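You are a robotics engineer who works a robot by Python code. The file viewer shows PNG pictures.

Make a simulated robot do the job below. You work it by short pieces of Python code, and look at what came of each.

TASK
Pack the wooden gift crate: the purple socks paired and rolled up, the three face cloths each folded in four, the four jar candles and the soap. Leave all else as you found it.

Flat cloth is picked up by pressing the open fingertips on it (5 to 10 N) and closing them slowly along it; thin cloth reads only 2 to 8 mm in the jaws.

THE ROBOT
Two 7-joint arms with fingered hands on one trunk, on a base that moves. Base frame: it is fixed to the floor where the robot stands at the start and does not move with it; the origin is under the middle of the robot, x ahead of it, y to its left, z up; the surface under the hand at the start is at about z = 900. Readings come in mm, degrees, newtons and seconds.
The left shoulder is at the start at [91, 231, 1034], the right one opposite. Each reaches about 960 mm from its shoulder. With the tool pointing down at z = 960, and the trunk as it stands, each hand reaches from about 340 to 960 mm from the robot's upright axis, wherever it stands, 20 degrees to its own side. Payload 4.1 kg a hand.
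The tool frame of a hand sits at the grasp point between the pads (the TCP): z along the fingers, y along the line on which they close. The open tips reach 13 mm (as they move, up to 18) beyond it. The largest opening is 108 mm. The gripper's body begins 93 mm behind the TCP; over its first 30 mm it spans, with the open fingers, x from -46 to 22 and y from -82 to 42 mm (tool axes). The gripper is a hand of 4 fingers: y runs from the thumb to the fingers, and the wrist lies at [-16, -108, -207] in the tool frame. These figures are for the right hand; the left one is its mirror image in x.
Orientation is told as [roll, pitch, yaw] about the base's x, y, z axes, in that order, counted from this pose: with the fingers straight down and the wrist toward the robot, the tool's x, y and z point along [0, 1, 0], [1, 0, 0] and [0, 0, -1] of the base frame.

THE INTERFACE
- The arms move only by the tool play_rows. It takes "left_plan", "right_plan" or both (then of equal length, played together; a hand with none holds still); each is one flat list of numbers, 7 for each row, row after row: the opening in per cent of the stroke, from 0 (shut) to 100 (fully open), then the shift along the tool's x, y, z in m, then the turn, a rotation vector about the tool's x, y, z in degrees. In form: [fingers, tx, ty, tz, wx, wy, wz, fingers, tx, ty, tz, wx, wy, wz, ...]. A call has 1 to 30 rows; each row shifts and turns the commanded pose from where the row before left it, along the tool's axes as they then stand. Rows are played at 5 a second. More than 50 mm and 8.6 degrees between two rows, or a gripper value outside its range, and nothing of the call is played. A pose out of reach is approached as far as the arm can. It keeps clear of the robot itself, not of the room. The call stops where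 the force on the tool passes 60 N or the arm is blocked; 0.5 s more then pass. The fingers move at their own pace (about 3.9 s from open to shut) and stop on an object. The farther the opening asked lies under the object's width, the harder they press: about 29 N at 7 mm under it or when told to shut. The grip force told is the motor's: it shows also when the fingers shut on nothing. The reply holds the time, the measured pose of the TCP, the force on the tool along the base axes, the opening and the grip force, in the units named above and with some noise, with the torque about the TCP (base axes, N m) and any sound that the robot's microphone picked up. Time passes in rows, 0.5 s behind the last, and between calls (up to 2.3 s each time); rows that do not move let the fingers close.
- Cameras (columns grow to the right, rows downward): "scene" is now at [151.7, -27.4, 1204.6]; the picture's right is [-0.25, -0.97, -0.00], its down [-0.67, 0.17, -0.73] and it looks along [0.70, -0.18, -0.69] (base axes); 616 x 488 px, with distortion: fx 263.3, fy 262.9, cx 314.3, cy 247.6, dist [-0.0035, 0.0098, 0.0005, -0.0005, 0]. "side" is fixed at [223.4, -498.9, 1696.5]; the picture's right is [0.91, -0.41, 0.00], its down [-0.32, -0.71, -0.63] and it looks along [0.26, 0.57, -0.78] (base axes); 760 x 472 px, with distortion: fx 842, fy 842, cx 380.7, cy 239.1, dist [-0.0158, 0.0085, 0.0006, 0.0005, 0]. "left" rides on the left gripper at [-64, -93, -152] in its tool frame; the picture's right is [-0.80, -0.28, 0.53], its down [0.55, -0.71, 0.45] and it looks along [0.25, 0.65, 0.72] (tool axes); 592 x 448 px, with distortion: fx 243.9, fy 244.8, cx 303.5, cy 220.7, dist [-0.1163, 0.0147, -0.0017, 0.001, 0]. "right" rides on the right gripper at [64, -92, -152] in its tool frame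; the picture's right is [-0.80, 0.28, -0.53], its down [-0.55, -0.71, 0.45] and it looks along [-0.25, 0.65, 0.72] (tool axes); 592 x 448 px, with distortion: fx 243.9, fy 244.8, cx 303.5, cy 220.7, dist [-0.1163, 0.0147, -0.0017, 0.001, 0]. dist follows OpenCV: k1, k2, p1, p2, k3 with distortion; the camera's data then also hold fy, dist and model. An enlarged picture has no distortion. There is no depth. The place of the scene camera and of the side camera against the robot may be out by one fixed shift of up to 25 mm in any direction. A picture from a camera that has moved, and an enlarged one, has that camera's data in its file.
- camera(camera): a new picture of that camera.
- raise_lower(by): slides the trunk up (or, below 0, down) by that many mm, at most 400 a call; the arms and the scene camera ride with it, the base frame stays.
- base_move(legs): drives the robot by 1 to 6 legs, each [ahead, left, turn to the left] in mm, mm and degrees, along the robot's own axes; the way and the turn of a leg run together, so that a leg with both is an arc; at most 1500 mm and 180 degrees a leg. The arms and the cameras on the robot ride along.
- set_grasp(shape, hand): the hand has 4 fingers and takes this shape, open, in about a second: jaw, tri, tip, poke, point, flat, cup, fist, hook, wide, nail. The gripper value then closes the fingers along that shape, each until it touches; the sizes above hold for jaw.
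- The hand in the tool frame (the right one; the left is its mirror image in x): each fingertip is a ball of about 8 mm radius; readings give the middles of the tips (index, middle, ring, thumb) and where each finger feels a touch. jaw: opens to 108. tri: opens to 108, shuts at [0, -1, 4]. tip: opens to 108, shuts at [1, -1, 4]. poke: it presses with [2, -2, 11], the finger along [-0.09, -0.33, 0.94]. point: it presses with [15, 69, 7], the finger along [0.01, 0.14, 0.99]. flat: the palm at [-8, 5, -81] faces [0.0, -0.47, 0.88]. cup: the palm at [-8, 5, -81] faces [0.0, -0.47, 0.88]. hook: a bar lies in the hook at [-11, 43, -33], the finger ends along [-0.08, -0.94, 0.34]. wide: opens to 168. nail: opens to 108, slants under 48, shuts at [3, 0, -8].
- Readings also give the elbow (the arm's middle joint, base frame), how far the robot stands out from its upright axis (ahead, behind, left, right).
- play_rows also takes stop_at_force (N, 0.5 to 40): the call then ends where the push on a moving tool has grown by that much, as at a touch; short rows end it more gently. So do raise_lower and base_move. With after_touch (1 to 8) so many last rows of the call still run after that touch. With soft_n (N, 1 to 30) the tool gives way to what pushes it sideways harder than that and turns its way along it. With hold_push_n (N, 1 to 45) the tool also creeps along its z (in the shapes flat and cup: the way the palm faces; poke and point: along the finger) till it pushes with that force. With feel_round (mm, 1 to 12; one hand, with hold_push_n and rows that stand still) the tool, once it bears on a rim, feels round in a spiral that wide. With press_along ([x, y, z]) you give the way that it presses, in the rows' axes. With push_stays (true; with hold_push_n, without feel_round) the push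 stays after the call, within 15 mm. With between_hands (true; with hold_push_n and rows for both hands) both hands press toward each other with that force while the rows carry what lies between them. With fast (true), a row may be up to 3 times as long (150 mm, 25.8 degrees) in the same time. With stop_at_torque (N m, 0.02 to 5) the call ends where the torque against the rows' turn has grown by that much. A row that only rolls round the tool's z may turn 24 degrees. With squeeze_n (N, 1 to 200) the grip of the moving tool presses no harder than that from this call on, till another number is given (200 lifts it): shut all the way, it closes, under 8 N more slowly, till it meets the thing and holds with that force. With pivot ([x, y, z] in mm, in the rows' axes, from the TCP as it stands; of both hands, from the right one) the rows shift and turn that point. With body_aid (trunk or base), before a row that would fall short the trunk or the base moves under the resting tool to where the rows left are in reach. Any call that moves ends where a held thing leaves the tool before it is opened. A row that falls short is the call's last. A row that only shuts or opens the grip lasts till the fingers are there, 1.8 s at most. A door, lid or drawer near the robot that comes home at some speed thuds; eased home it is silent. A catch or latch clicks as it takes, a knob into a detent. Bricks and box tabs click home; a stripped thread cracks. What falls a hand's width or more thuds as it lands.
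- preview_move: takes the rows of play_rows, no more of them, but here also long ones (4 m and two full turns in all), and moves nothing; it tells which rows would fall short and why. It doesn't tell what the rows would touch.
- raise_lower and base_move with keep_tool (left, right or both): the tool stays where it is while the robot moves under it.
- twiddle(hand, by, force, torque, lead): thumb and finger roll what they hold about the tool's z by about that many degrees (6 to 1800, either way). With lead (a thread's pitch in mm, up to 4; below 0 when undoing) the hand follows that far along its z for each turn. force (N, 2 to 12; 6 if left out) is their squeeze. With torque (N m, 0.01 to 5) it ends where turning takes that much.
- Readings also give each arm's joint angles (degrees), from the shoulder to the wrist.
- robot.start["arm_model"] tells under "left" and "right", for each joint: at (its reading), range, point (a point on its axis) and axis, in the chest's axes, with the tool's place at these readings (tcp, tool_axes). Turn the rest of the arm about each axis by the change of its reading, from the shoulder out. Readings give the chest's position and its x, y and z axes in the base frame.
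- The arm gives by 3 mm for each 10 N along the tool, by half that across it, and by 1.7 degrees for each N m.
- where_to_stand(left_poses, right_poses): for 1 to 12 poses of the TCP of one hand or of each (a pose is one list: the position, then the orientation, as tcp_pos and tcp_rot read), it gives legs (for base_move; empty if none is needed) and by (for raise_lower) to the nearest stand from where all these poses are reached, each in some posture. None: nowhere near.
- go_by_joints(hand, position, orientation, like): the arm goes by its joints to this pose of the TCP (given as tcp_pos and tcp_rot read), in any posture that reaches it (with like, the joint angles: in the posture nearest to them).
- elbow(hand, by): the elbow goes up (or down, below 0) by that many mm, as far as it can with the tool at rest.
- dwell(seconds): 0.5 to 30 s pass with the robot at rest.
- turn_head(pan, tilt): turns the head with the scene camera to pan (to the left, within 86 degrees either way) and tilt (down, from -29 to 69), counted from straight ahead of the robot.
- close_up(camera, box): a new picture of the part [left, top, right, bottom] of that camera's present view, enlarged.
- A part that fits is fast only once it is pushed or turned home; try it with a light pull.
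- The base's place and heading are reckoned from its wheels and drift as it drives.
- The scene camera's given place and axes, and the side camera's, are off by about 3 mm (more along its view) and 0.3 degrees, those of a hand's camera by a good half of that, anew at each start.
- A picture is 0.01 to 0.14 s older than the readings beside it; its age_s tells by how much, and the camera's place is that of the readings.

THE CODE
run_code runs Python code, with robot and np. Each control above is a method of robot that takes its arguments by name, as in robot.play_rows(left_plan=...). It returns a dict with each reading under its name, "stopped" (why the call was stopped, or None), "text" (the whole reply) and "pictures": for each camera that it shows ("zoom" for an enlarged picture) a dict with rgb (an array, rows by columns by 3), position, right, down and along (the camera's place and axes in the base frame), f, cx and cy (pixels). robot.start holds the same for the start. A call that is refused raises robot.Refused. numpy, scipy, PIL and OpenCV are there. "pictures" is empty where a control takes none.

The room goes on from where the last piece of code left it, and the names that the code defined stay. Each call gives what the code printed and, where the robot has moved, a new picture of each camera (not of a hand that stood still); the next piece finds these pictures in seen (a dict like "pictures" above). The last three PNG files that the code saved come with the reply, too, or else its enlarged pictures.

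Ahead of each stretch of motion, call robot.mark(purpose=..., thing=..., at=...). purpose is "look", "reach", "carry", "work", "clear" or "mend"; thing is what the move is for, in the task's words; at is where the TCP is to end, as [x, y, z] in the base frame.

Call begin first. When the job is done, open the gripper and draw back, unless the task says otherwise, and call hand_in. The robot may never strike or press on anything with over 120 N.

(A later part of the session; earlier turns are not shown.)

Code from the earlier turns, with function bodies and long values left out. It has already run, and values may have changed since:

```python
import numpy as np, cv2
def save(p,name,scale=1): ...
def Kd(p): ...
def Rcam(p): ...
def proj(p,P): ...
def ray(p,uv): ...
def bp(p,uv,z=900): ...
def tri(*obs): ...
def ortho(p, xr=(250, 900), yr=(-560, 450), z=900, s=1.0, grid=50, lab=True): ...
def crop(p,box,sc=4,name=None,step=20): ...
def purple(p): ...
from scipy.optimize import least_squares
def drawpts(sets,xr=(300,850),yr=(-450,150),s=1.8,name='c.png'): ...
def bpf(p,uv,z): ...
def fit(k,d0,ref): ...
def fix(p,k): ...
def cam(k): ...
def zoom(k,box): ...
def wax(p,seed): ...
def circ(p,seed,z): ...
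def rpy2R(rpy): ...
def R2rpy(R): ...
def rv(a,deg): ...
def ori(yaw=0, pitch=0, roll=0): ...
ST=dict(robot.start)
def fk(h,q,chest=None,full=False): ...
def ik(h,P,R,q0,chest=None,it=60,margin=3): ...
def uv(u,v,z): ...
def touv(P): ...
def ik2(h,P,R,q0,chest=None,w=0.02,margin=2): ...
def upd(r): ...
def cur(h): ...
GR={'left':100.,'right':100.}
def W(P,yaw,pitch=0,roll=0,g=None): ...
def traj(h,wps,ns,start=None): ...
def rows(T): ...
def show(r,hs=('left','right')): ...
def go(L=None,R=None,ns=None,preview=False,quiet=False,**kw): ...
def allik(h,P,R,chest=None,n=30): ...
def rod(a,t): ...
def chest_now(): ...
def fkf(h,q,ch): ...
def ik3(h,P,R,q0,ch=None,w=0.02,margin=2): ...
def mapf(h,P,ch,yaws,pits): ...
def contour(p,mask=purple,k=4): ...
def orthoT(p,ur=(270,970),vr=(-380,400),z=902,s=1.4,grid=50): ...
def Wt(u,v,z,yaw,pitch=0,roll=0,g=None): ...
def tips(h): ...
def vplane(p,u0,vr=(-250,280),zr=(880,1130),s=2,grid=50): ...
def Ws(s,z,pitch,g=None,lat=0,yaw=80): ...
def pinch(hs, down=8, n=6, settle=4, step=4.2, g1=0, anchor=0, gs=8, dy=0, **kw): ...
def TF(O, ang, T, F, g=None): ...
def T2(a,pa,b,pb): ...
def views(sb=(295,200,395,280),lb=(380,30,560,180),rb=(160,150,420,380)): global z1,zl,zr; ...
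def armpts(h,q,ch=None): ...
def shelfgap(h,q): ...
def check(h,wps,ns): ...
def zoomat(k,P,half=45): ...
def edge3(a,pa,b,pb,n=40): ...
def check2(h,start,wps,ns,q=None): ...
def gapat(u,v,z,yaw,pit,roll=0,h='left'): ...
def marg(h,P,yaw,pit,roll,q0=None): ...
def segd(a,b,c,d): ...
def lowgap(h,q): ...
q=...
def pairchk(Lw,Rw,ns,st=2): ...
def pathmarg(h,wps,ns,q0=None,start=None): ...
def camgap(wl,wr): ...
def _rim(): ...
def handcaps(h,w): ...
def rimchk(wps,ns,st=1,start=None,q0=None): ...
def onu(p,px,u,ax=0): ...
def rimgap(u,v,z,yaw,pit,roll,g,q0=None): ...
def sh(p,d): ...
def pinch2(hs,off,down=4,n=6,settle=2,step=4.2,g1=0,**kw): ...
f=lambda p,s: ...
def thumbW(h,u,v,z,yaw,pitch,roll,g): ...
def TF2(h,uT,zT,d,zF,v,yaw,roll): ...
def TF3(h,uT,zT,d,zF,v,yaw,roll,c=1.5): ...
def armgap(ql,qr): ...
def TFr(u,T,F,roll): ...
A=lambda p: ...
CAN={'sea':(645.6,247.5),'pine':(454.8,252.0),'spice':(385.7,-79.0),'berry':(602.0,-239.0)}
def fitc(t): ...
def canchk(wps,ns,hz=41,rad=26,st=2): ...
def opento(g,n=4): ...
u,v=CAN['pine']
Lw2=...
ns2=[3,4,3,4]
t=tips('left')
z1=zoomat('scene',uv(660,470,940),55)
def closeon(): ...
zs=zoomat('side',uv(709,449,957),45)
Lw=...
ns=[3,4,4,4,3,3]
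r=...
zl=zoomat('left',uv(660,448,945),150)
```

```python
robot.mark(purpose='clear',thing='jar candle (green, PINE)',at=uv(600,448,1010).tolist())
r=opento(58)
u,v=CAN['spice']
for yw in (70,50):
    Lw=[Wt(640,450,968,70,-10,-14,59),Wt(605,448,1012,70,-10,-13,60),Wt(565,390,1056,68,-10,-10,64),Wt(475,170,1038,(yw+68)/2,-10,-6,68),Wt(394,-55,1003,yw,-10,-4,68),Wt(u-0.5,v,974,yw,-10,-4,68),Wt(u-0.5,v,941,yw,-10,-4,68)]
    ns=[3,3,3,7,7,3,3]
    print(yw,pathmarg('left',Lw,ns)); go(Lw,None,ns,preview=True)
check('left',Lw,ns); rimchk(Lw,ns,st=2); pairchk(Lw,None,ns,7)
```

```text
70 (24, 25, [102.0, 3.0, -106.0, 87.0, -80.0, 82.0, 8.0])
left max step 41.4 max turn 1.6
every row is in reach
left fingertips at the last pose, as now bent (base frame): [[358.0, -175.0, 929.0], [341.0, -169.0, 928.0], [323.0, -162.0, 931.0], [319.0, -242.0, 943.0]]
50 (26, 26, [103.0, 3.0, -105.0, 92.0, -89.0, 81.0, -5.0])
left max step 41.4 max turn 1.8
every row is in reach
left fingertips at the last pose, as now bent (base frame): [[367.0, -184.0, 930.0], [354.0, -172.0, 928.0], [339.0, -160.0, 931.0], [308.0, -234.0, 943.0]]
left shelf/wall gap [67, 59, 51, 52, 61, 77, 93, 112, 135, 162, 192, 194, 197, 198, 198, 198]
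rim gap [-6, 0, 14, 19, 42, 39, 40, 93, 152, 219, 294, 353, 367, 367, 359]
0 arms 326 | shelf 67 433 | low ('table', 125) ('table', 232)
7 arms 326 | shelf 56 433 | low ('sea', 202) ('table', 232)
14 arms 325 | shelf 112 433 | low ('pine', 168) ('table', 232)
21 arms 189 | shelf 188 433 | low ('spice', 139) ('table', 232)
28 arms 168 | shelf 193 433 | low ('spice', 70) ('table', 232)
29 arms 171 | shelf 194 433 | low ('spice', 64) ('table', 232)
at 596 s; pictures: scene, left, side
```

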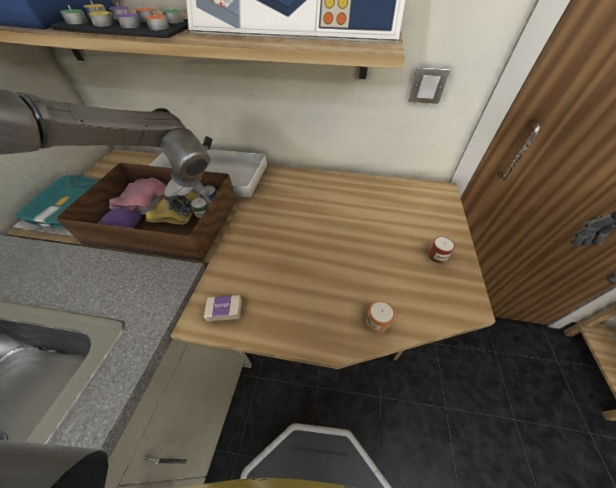

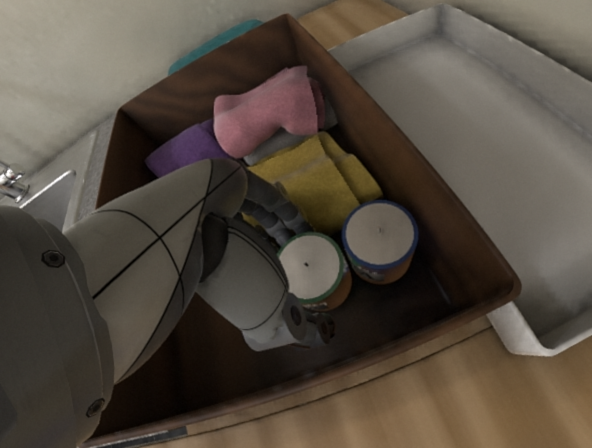

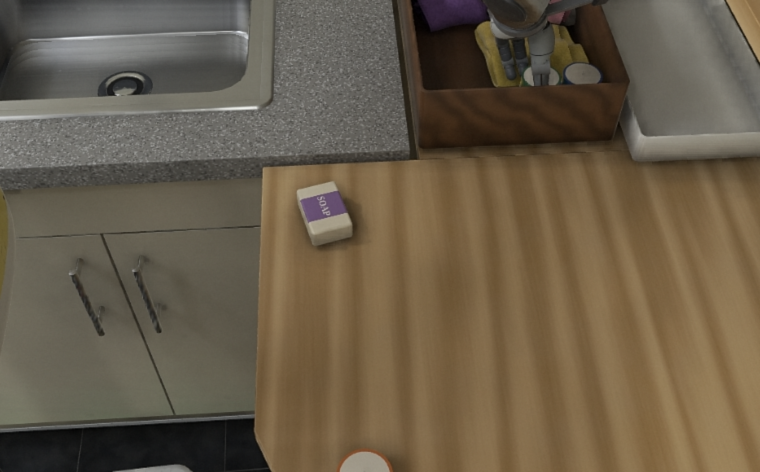

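```python
yw=66
Lw=[Wt(640,450,968,70,-10,-14,59),Wt(605,448,1012,70,-10,-13,60),Wt(565,390,1056,69,-10,-10,64),Wt(475,170,1038,67,-10,-6,68),Wt(394,-55,1003,yw,-10,-4,68),Wt(u-0.5,v,974,yw,-10,-4,68),Wt(u-0.5,v,941,yw,-10,-4,68)]
ns=[3,3,3,7,7,3,3]
robot.mark(purpose='reach',thing='jar candle (orange, SPICE)',at=uv(u,v,941).tolist())
r=go(Lw,None,ns); t=tips('left'); print(t, [round(np.hypot(a[0]-u,a[1]-v)-34,1) for a in t])
zl=zoomat('left',uv(u,v,952),90); save(zl['rgb'],'b.png',1); print(proj(zl,uv(u,v,952)))
```

```text
t 602.5 stopped: None
  left pos [335.3, -207.3, 938.9] uv [386.  -80.1] rot [-4.2, 9.7, 66.0] F [1.3, -1.5, 0.8] open 71.6 grip 0.1 q [ 90   5 -94  88 -94  96   6]
  | left joints allow a turn about the tool's z of: [250.0, -230.0]
[[ 398.4  -38.1  928.1]
 [ 380.7  -36.8  926.8]
 [ 361.4  -35.8  929.8]
 [ 378.  -123.8  943.1]] [np.float64(8.8), np.float64(8.5), np.float64(15.6), np.float64(11.5)]
[[301.  220.3]]
at 603 s; pictures: scene, left, side, b.png
```

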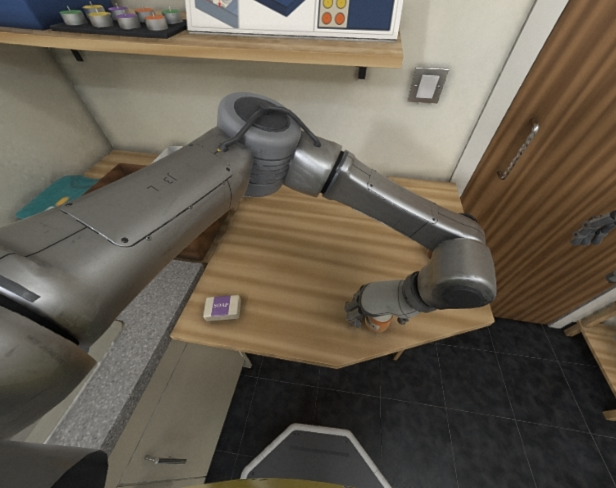

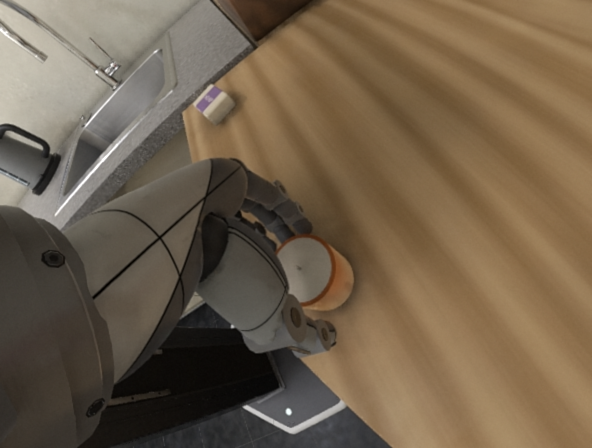

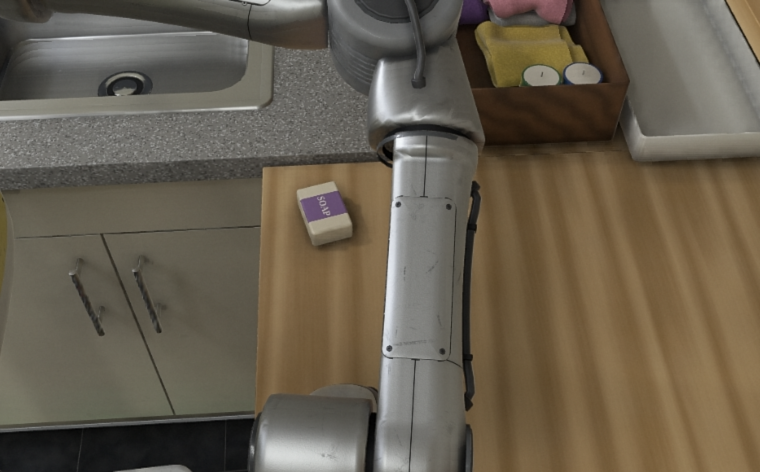

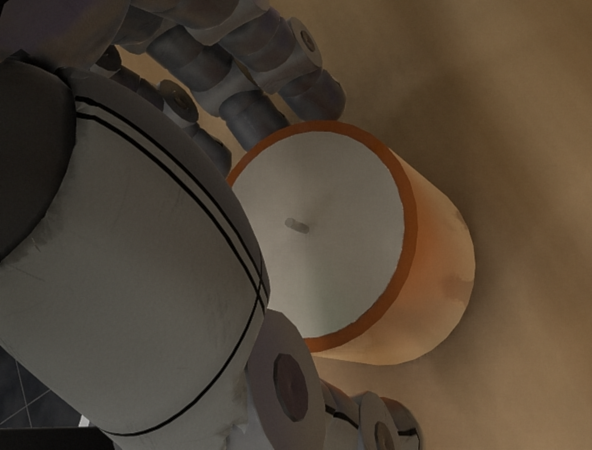

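```python
r=closeon()
zl=zoomat('left',uv(u,v,952),70); save(zl['rgb'],'a.png',1)
zs=zoomat('side',uv(680,449,957),60); save(zs['rgb'],'b.png',1)
def outercirc(p,pts,z):
    X=touv(bp(p,pts,z))[:,:2]; q=least_squares(lambda q:np.linalg.norm(X-q[:2],axis=1)-q[2],[*X.mean(0),22]); return q.x.round(1)
X=bpf(zl,wax(zl,(350,200)),952); X=touv(X)[:,:2]
q=least_squares(lambda q:np.linalg.norm(X-q[:2],axis=1)-23,[u,v],loss='cauchy',f_scale=0.3); print(q.x.round(1),touv(ST['left_tcp_pos']))
```

```text
t 605.2 stopped: None
  left pos [335.4, -207.5, 939.3] uv [386.1 -80.3] rot [-4.2, 9.7, 66.1] F [1.0, -2.0, 1.3] open 46.8 grip 17.7 q [ 90   5 -94  88 -94  96   6]
  | left_mean force: [1.21, -1.62, 0.96] | left_touch: [[-6.5, 27.8, 5.1], [7.8, 27.3, 5.2], -, [2.4, -23.1, 2.7]] | right_mean force: [-0.27, 1.95, -1.94] | left joints allow a turn about the tool's z of: [250.0, -230.0]
Traceback (most recent call last):
  File "code262", line 6, in <module>
    X=bpf(zl,wax(zl,(350,200)),952); X=touv(X)[:,:2]
             ~~~^^^^^^^^^^^^^^
  File "code8", line 13, in wax
    c=[c for c in cs if cv2.pointPolygonTest(c,(sx,sy),False)>=0][0][:,0,:]
      ~~~~~~~~~~~~~~~~~~~~~~~~~~~~~~~~~~~~~~~~~~~~~~~~~~~~~~~~~~~^^^
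IndexError: list index out of range
at 605 s; pictures: scene, left, side, a.png, b.png
```

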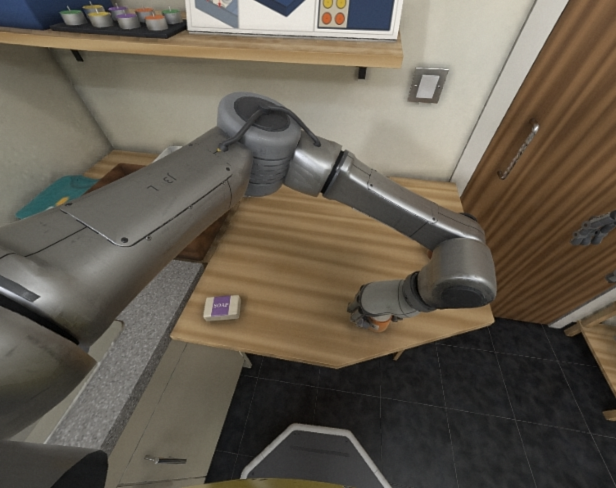

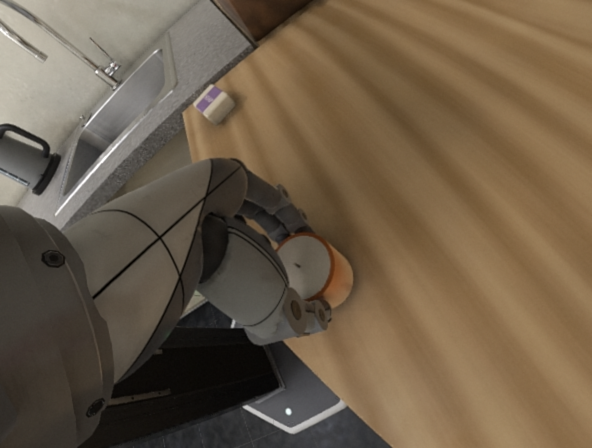

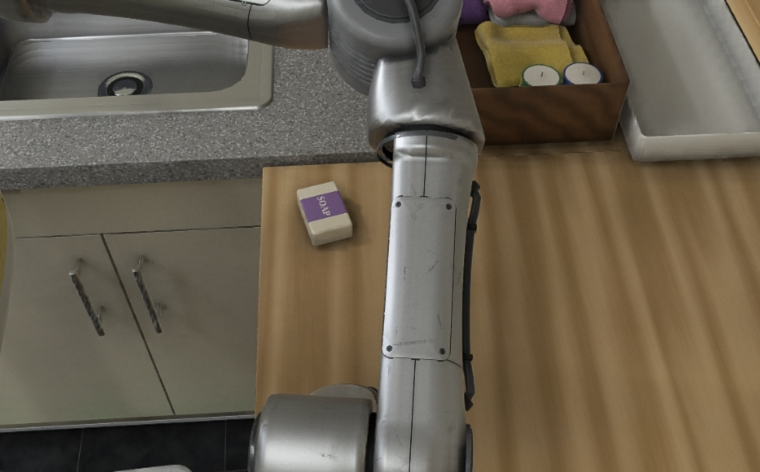

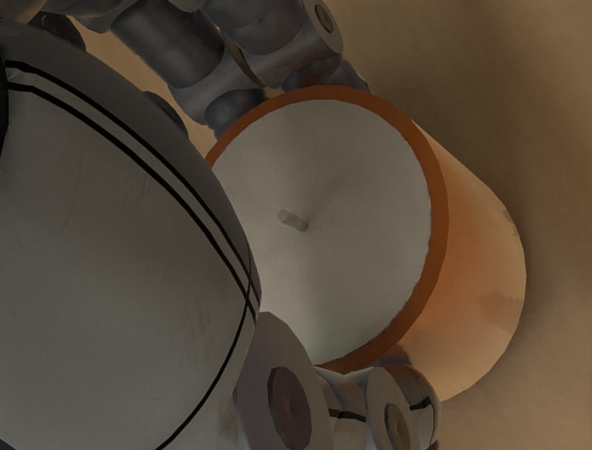

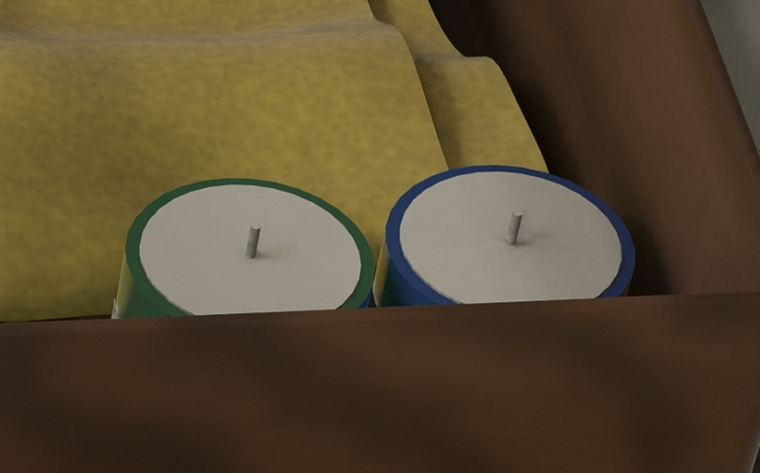

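```python
print(cur('left'),GR)
print(CAN)
s=cam('side'); sc=cam('scene'); l=cam('left')
save(s['rgb'],'a.png',1.5); save(sc['rgb'],'b.png',1.5); save(l['rgb'],'c.png',1.5)
```

```text
[ 335.4 -207.5  939.3   66.1   -9.7   -4.2   36. ] {'left': 36.0, 'right': np.float64(70.0)}
{'sea': (645.6, 247.5), 'pine': (454.8, 252.0), 'spice': (385.7, -79.0), 'berry': (602.0, -239.0)}
at 605 s; pictures: a.png, b.png, c.png
```

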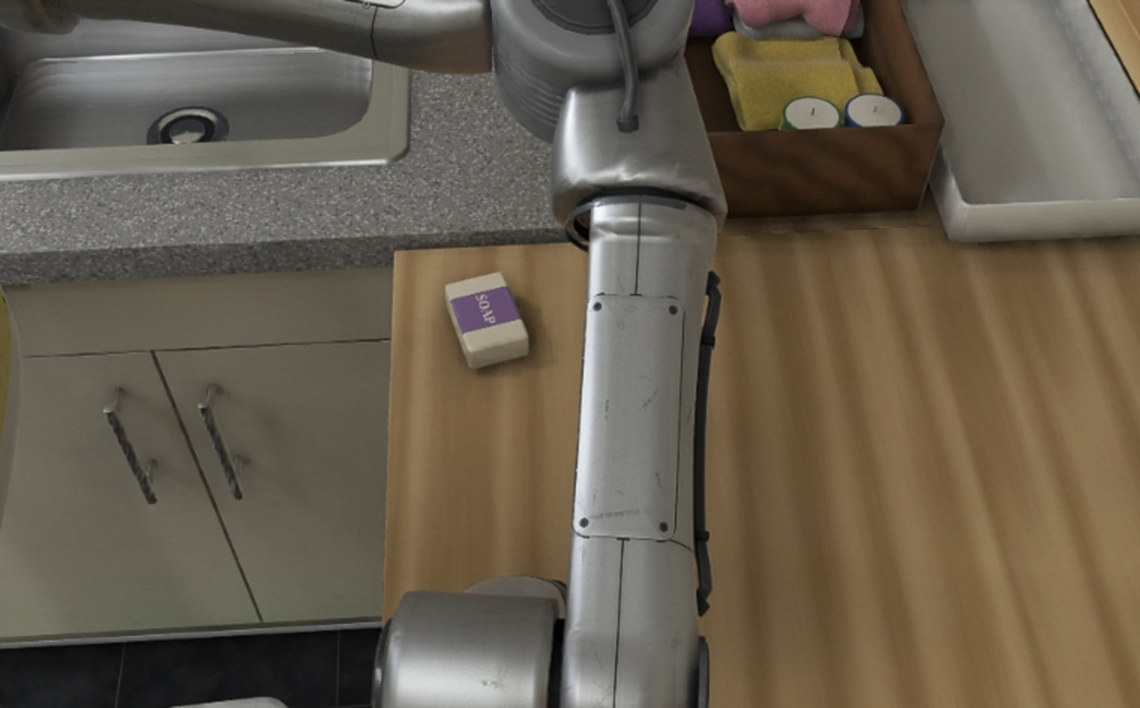

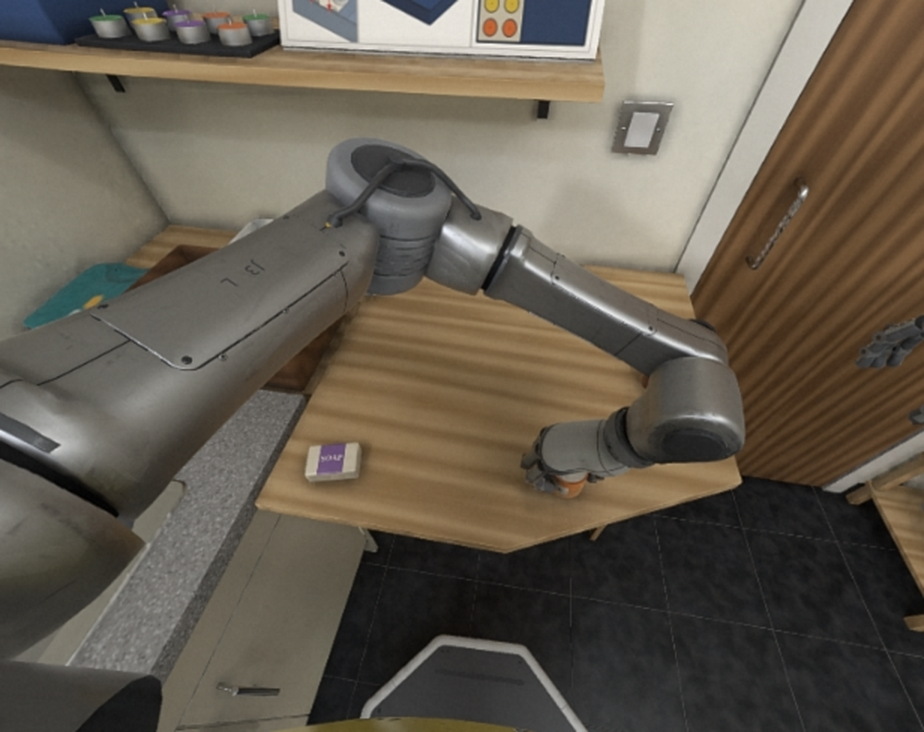

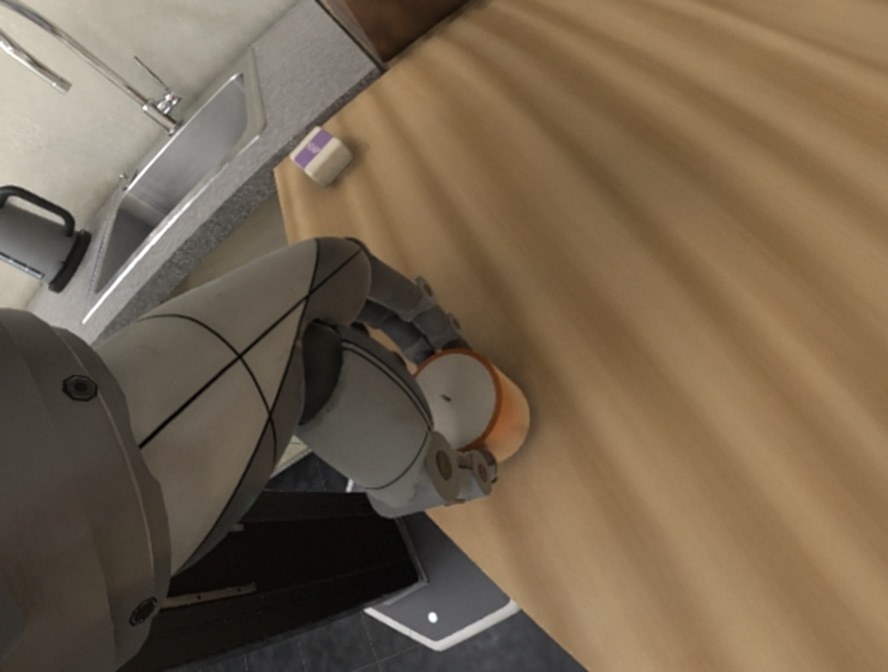

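```python
print(ST.get('left_opening'),{k:v for k,v in ST.items() if k.startswith('left')})
wps=[Wt(388,-76,980,66,-10,-4),Wt(470,170,1045,68,-10,-4),Wt(548,385,1062,70,-10,-4),Wt(575,450,1025,70,-10,-4),Wt(590,448,980,70,-10,-4),Wt(593,447,956,70,-10,-4)]
ns=[3,7,6,3,3,3]
go(wps,None,ns,preview=True)
check('left',wps,ns); rimchk(wps,ns); canchk(wps,ns,st=1); print(pathmarg('left',wps,ns))
```

```text
46.8 {'left_tcp_pos': [335.4, -207.5, 939.3], 'left_tcp_rot': [-4.2, 9.7, 66.1], 'left_ft_force': [1.0, -2.0, 1.3], 'left_ft_torque': [0.15, 0.31, 0.34], 'left_opening': 46.8, 'left_finger_force': 17.7, 'left_shape': 'jaw', 'left_fingertips': [[-9.8, 32.5, 4.5], [9.5, 32.6, 4.7], [28.4, 26.3, 0.3], [0.8, -29.3, 1.7]], 'left_joint angles': [90.3, 4.9, -94.2, 88.3, -94.5, 96.2, 6.3], 'left_elbow': [450.0, -2.0, 1284.0], "left joints allow a turn about the tool's z of": [250.0, -230.0], 'left_mean force': [1.21, -1.62, 0.96], 'left_touch': [[-6.5, 27.8, 5.1], [7.8, 27.3, 5.2], None, [2.4, -23.1, 2.7]]}
left max step 49.1 max turn 0.4
every row is in reach
left fingertips at the last pose, as now bent (base frame): [[730.0, 243.0, 944.0], [712.0, 251.0, 943.0], [693.0, 252.0, 947.0], [699.0, 191.0, 957.0]]
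left shelf/wall gap [194, 192, 191, 187, 151, 121, 97, 77, 62, 51, 46, 54, 66, 68]
rim gap [312, 324, 339, 353, 361, 363, 330, 288, 243, 202, 167, 137, 107, 75, 50, 42, 50, 46, 39, 37, 31, 25, 20, 11, 4, 2]
load-rim gap [447, 446, 445, 442, 431, 404, 366, 321, 273, 227, 186, 149, 111, 73, 39, 20, 21, 15, 29, 42, 42, 41, 40, 39, 39, 39]
(20, 42, [83.0, 64.0, -105.0, 80.0, -102.0, 72.0, -54.0])
at 605 s; pictures: scene, side
```

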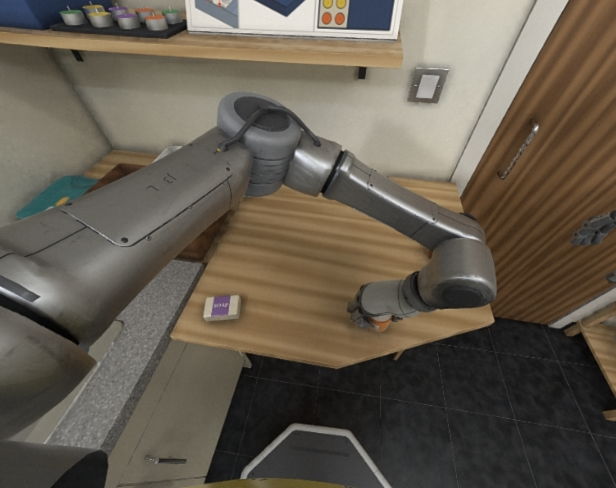

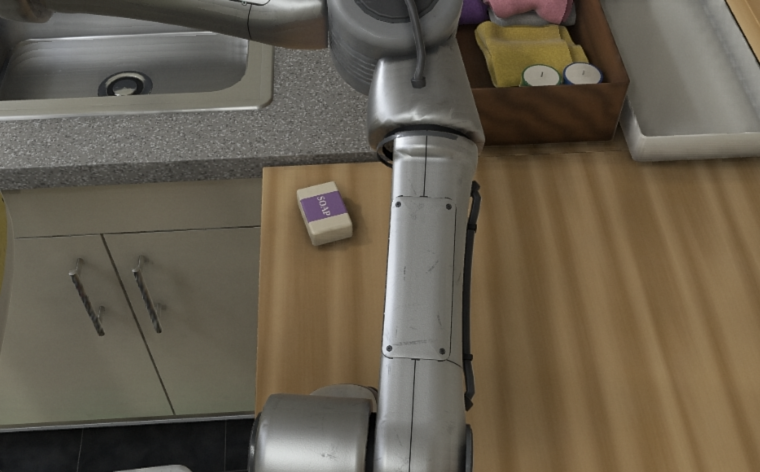

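```python
wps=[Wt(388,-76,980,66,-10,-4),Wt(470,170,1047,68,-10,-4),Wt(548,385,1066,70,-10,-4),Wt(575,448,1035,70,-10,-4),Wt(590,448,982,70,-10,-4),Wt(593,447,956,70,-10,-4)]
ns=[3,7,6,3,3,3]
canchk(wps,ns,st=1)
robot.mark(purpose='carry',thing='orange jar candle',at=uv(595.5,446,943).tolist())
r=go(wps,None,ns)
print(touv(np.array(ST['left_tcp_pos'])))
l=cam('left'); save(l['rgb'],'c.png',1.5)
z=zoomat('side',uv(620,470,940),70); save(z['rgb'],'a.png',1.2)
```

```text
load-rim gap [447, 446, 445, 442, 431, 404, 366, 321, 273, 227, 186, 149, 111, 73, 40, 24, 25, 20, 29, 40, 41, 40, 40, 39, 39, 39]
t 610.8 stopped: None
  left pos [710.8, 218.1, 953.8] uv [593.3 448.1] rot [-4.0, 10.4, 69.9] F [0.4, -1.6, 0.1] open 46.6 grip 18.0 q [  79   66  -97   81 -106   75  -54]
  | left_touch: [[-6.1, 28.2, 4.4], [7.8, 27.1, 5.5], -, [1.5, -23.0, 2.0]] | left joints allow a turn about the tool's z of: [80.0, -260.0]
[593.3 448.1 953.8]
at 611 s; pictures: scene, left, side, c.png, a.png
```

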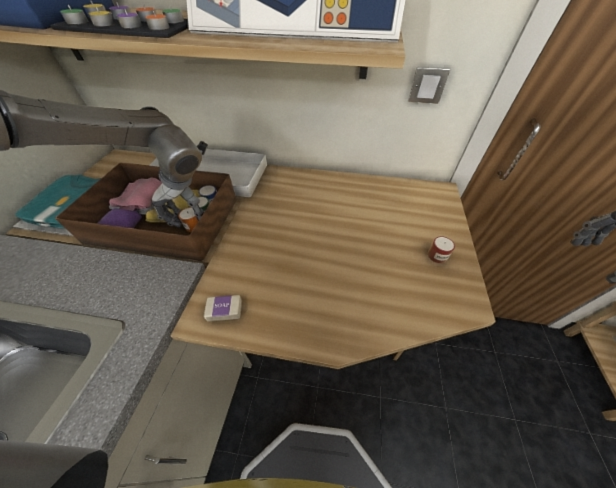

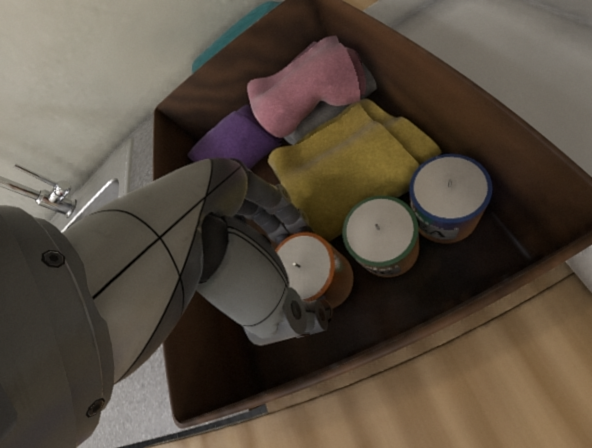

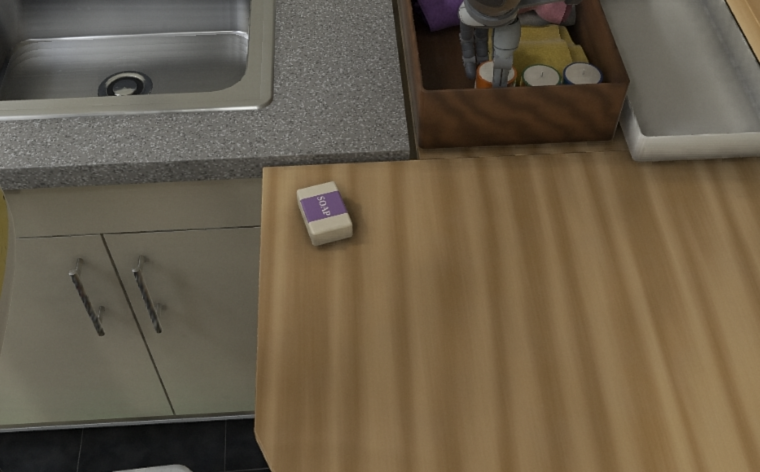

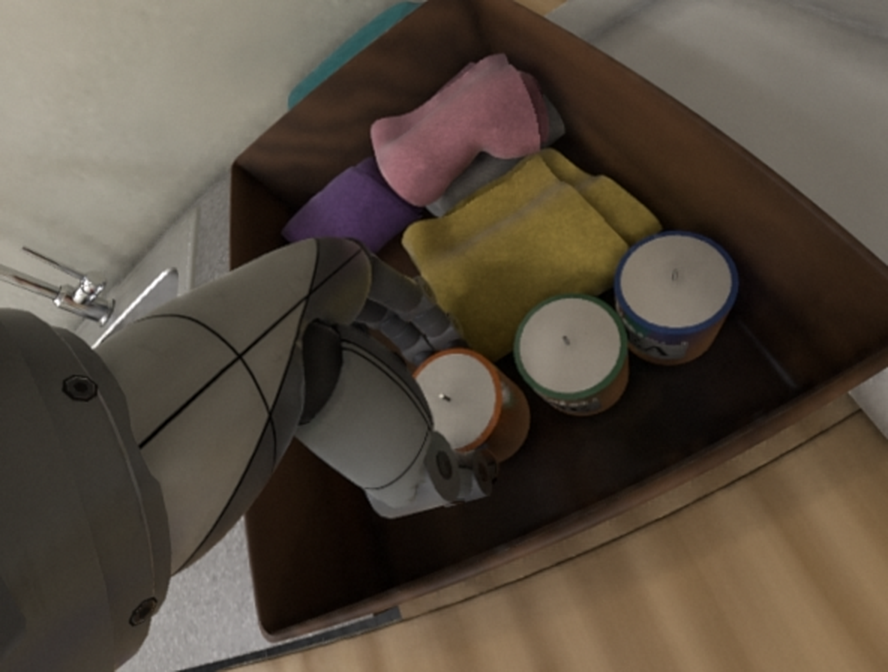

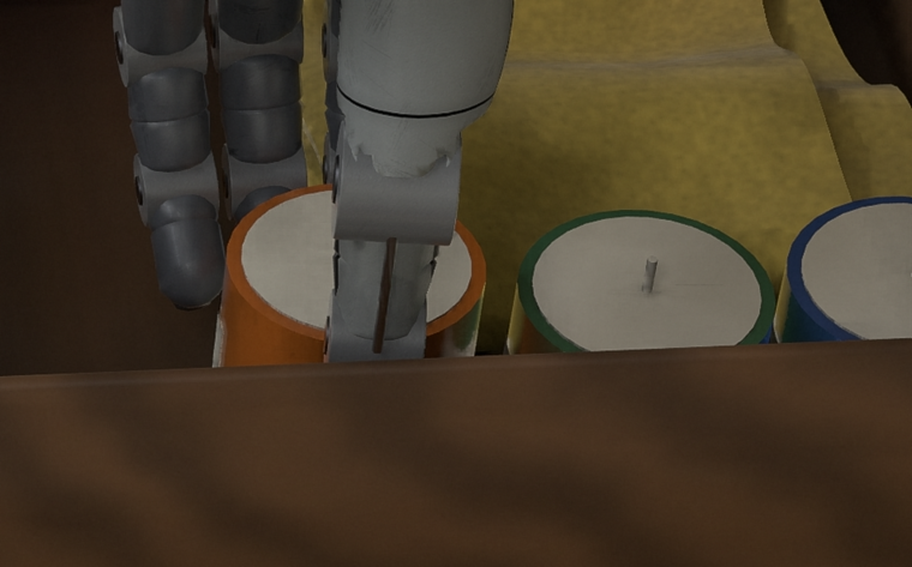

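```python
r=go([Wt(596.5,445,938,70,-10,-4)],None,[5],stop_at_force=6)
l=cam('left'); save(l['rgb'],'c.png',1.5)
z=zoomat('side',uv(620,470,940),70); save(z['rgb'],'a.png',1.2)
```

```text
t 612.4 stopped: stopped in row 5 (left hand): the force on the tool changed by as much as was asked; the commanded pose now lies on the row's line, as far along as the tool got
  left pos [712.6, 214.6, 943.2] uv [596.2 445.4] rot [-3.8, 9.7, 70.2] F [-0.9, -0.1, 0.2] open 46.4 grip 17.5 q [  78   64  -97   80 -106   75  -54]
  | left_touch: [[-7.5, 27.8, 5.5], [8.6, 26.2, 3.6], -, [1.2, -23.7, 1.9]] | left joints allow a turn about the tool's z of: [80.0, -260.0] | stopped in row 5 (left hand): the force on the tool changed by as much as was asked; the commanded pose now lies on the row's line, as far along as the tool got
at 612 s; pictures: scene, left, side, c.png, a.png
```

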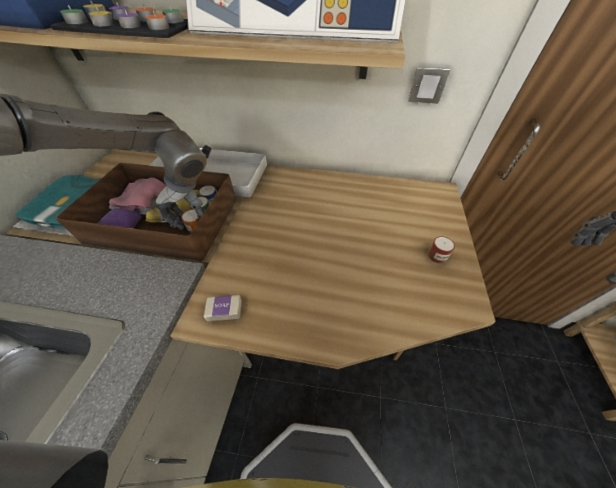

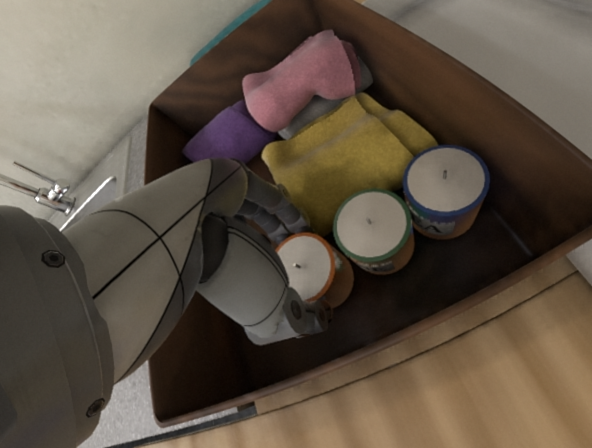

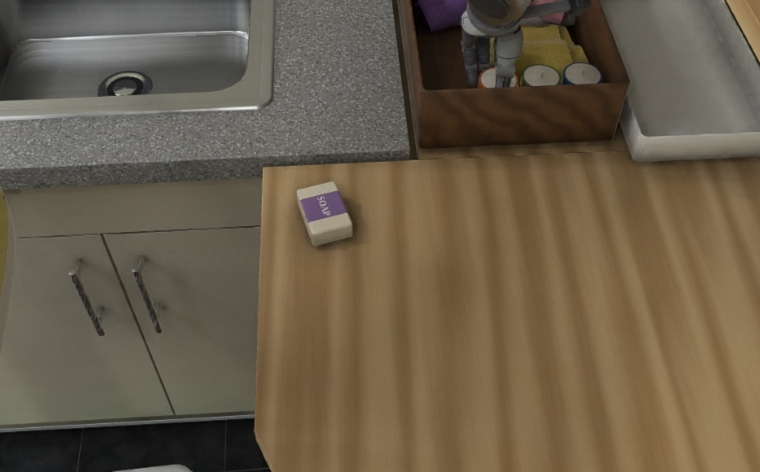

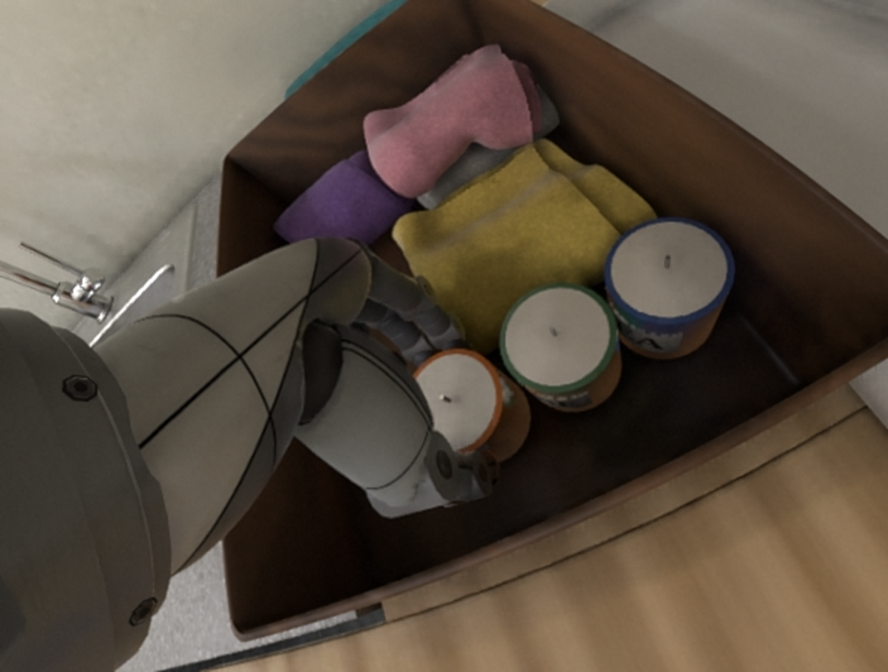

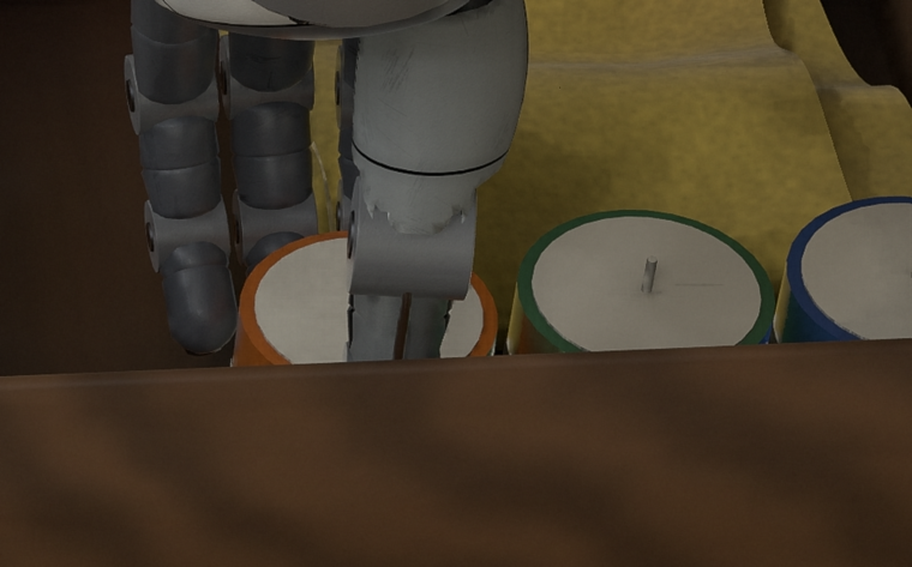

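```python
zb=zoomat('scene',uv(602,-239,930),55); save(zb['rgb'],'a.png',1.2)
print(zb['rgb'].shape)
for yaw in (-60,-45,-30,-15,0,10,20):
    print(yaw,[gapat(602,-239,941,yaw,p,r_) for p,r_ in ((-10,0),(-10,-4),(-10,4),(-15,0))])
```

```text
(488, 616, 3)
-60 [(111, 11), (107, 9), (117, 12), (111, 3)]
-45 [(119, 17), (113, 18), (127, 15), (115, 13)]
-30 [(130, 14), (123, 17), (139, 11), (123, 11)]
-15 [(143, 11), (136, 14), (152, 7), (132, 9)]
0 [(157, 6), (150, 10), (163, 2), (141, 5)]
10 [(165, 2), (159, 7), (164, -99), (146, 2)]
20 [(166, -99), (169, 2), (164, -99), (148, -99)]
at 612 s; pictures: a.png
```

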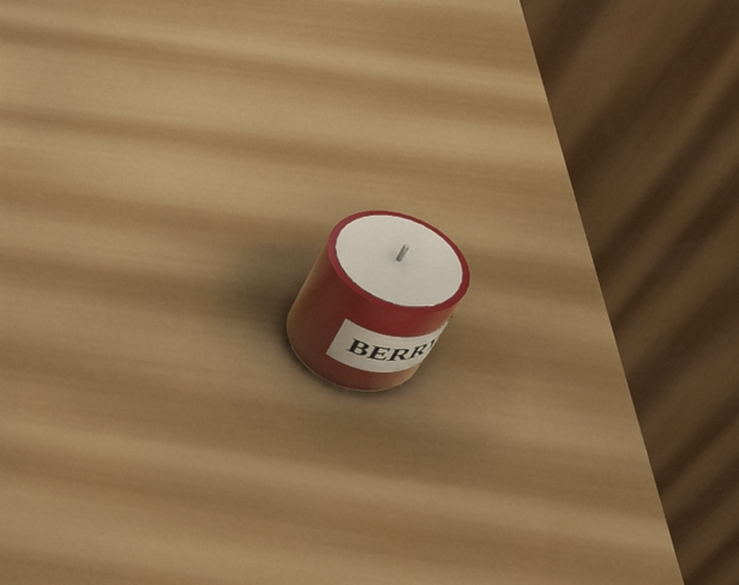

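```python
wps=[Wt(595,447,968,70,-10,-4,58),Wt(585,440,1010,68,-10,-4,58),Wt(565,385,1058,58,-10,-3,60),Wt(570,60,1060,8,-10,-1,66),Wt(597,-205,1025,-33,-10,0,68),Wt(602,-238,988,-38,-10,0,68)]
ns=[2,2,3,8,7,3]
go(wps,None,ns,preview=True)
check('left',wps,ns); rimchk(wps,ns); print(pathmarg('left',wps,ns))
```

```text
left max step 46.3 max turn 7.0
every row is in reach
left fingertips at the last pose, as now bent (base frame): [[501.0, -456.0, 980.0], [513.0, -441.0, 980.0], [521.0, -423.0, 985.0], [461.0, -409.0, 992.0]]
left shelf/wall gap [76, 59, 45, 51, 62, 67, 68, 67, 63, 55, 59, 77, 96, 100]
rim gap [-3, -2, 7, 10, 12, 24, 43, 50, 38, 40, 60, 96, 137, 179, 222, 264, 307, 338, 339, 341, 345, 349, 352, 353, 353, 353]
(19, 19, [94.0, -4.0, -88.0, 42.0, -101.0, 59.0, -130.0])
at 612 s; pictures: scene, side
```

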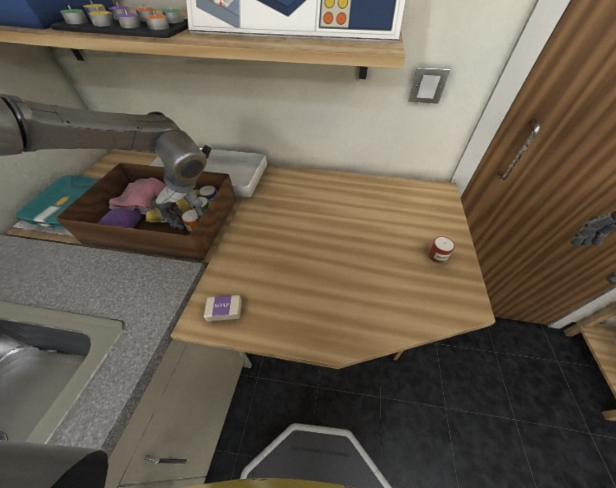

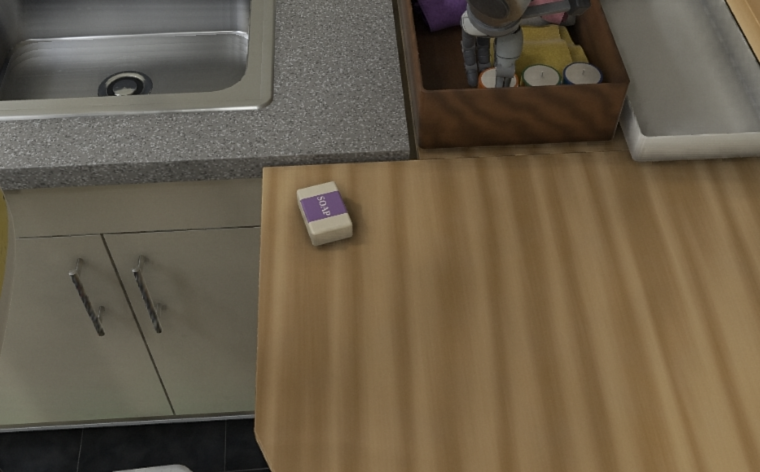

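```python
robot.mark(purpose='clear',thing='orange jar candle',at=uv(565,385,1058).tolist())
rr=opento(58); show(rr,('left',))
r=go(wps[:3],None,ns[:3])
if not r['stopped']:
    robot.mark(purpose='reach',thing='red jar candle',at=uv(602,-239,941).tolist())
    r=go(wps[3:],None,ns[3:])
l=cam('left'); save(l['rgb'],'c.png',1.5)
z=zoomat('side',uv(620,470,940),70); save(z['rgb'],'a.png',1.2)
zl=zoomat('left',uv(602,-239,945),70); save(zl['rgb'],'b.png',1.2)
```

```text
t 614.0 stopped: None
  left pos [712.6, 215.0, 942.4] uv [596.1 445.8] rot [-3.8, 9.8, 70.2] F [-1.1, 0.0, -0.2] open 60.8 grip 0.0 q [  78   64  -97   79 -106   75  -54]
  | left_mean force: [-0.94, -0.12, 0.18] | right_mean force: [-0.54, 3.29, -1.1] | left joints allow a turn about the tool's z of: [80.0, -260.0]
t 616.1 stopped: None
  left pos [662.0, 168.5, 1058.1] uv [564.4 384.8] rot [-3.4, 10.0, 57.9] F [0.5, 0.0, -1.0] open 63.5 grip 0.1 q [  88   71  -94   96 -104   84  -58]
  | left joints allow a turn about the tool's z of: [80.0, -260.0]
Traceback (most recent call last):
  File "code269", line 6, in <module>
    r=go(wps[3:],None,ns[3:])
  File "code10", line 49, in go
    assert preview or kw.get('fast') or (ms<=50 and mr<=8.6),(h,ms,mr)
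           ^^^^^^^^^^^^^^^^^^^^^^^^^^^^^^^^^^^^^^^^^^^^^^^^^
AssertionError: ('left', np.float64(53.85323568242393), np.float64(8.35206981650939))
at 616 s; pictures: scene, left, side
```

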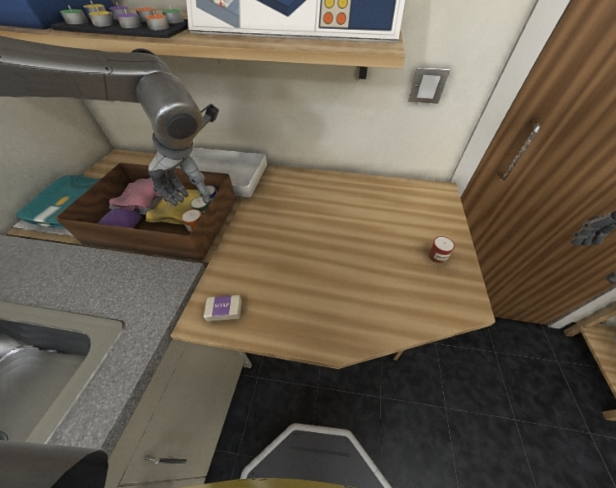

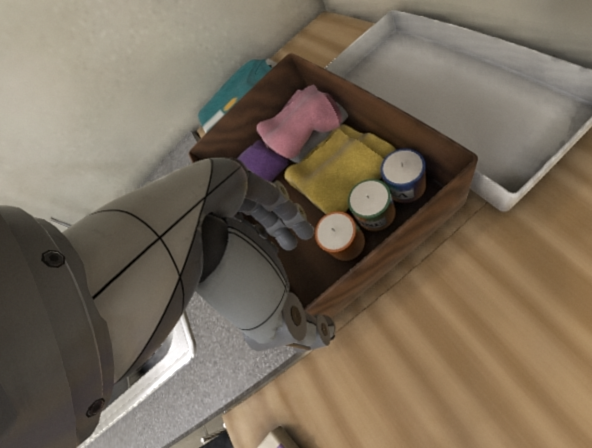

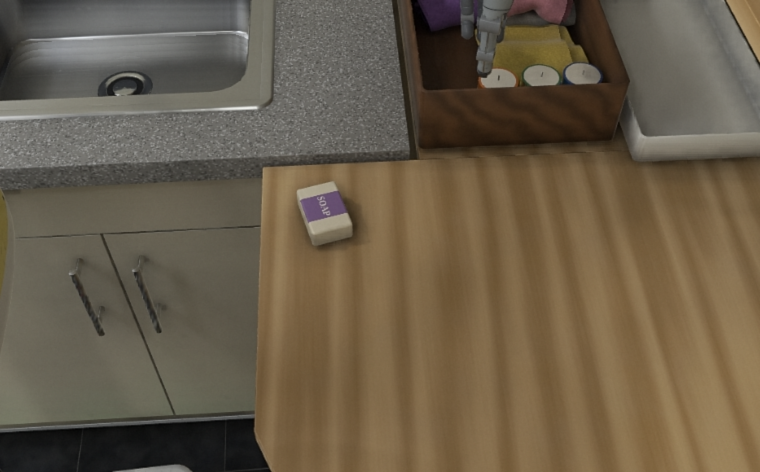

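```python
LC3=cam('left'); ZC3=zoomat('left',uv(575,470,930),90); save(ZC3['rgb'],'b.png',1.3)
ZS3=zoomat('side',uv(360,272,915),45)
robot.mark(purpose='reach',thing='red jar candle',at=uv(602,-239,941).tolist())
r=go(wps[3:],None,[10,7,3])
l=cam('left'); save(l['rgb'],'c.png',1.5)
zl=zoomat('left',uv(602,-239,945),70); save(zl['rgb'],'a.png',1.2)
```

```text
t 620.5 stopped: None
  left pos [483.2, -429.9, 987.4] uv [ 601.1 -238.7] rot [-0.2, 10.5, -38.0] F [0.8, 0.3, -0.3] open 72.0 grip 0.0 q [  93   -3  -84   44 -104   61 -130]
  | left joints allow a turn about the tool's z of: [30.0, -10.0]
at 620 s; pictures: scene, left, side, b.png, c.png, a.png
```

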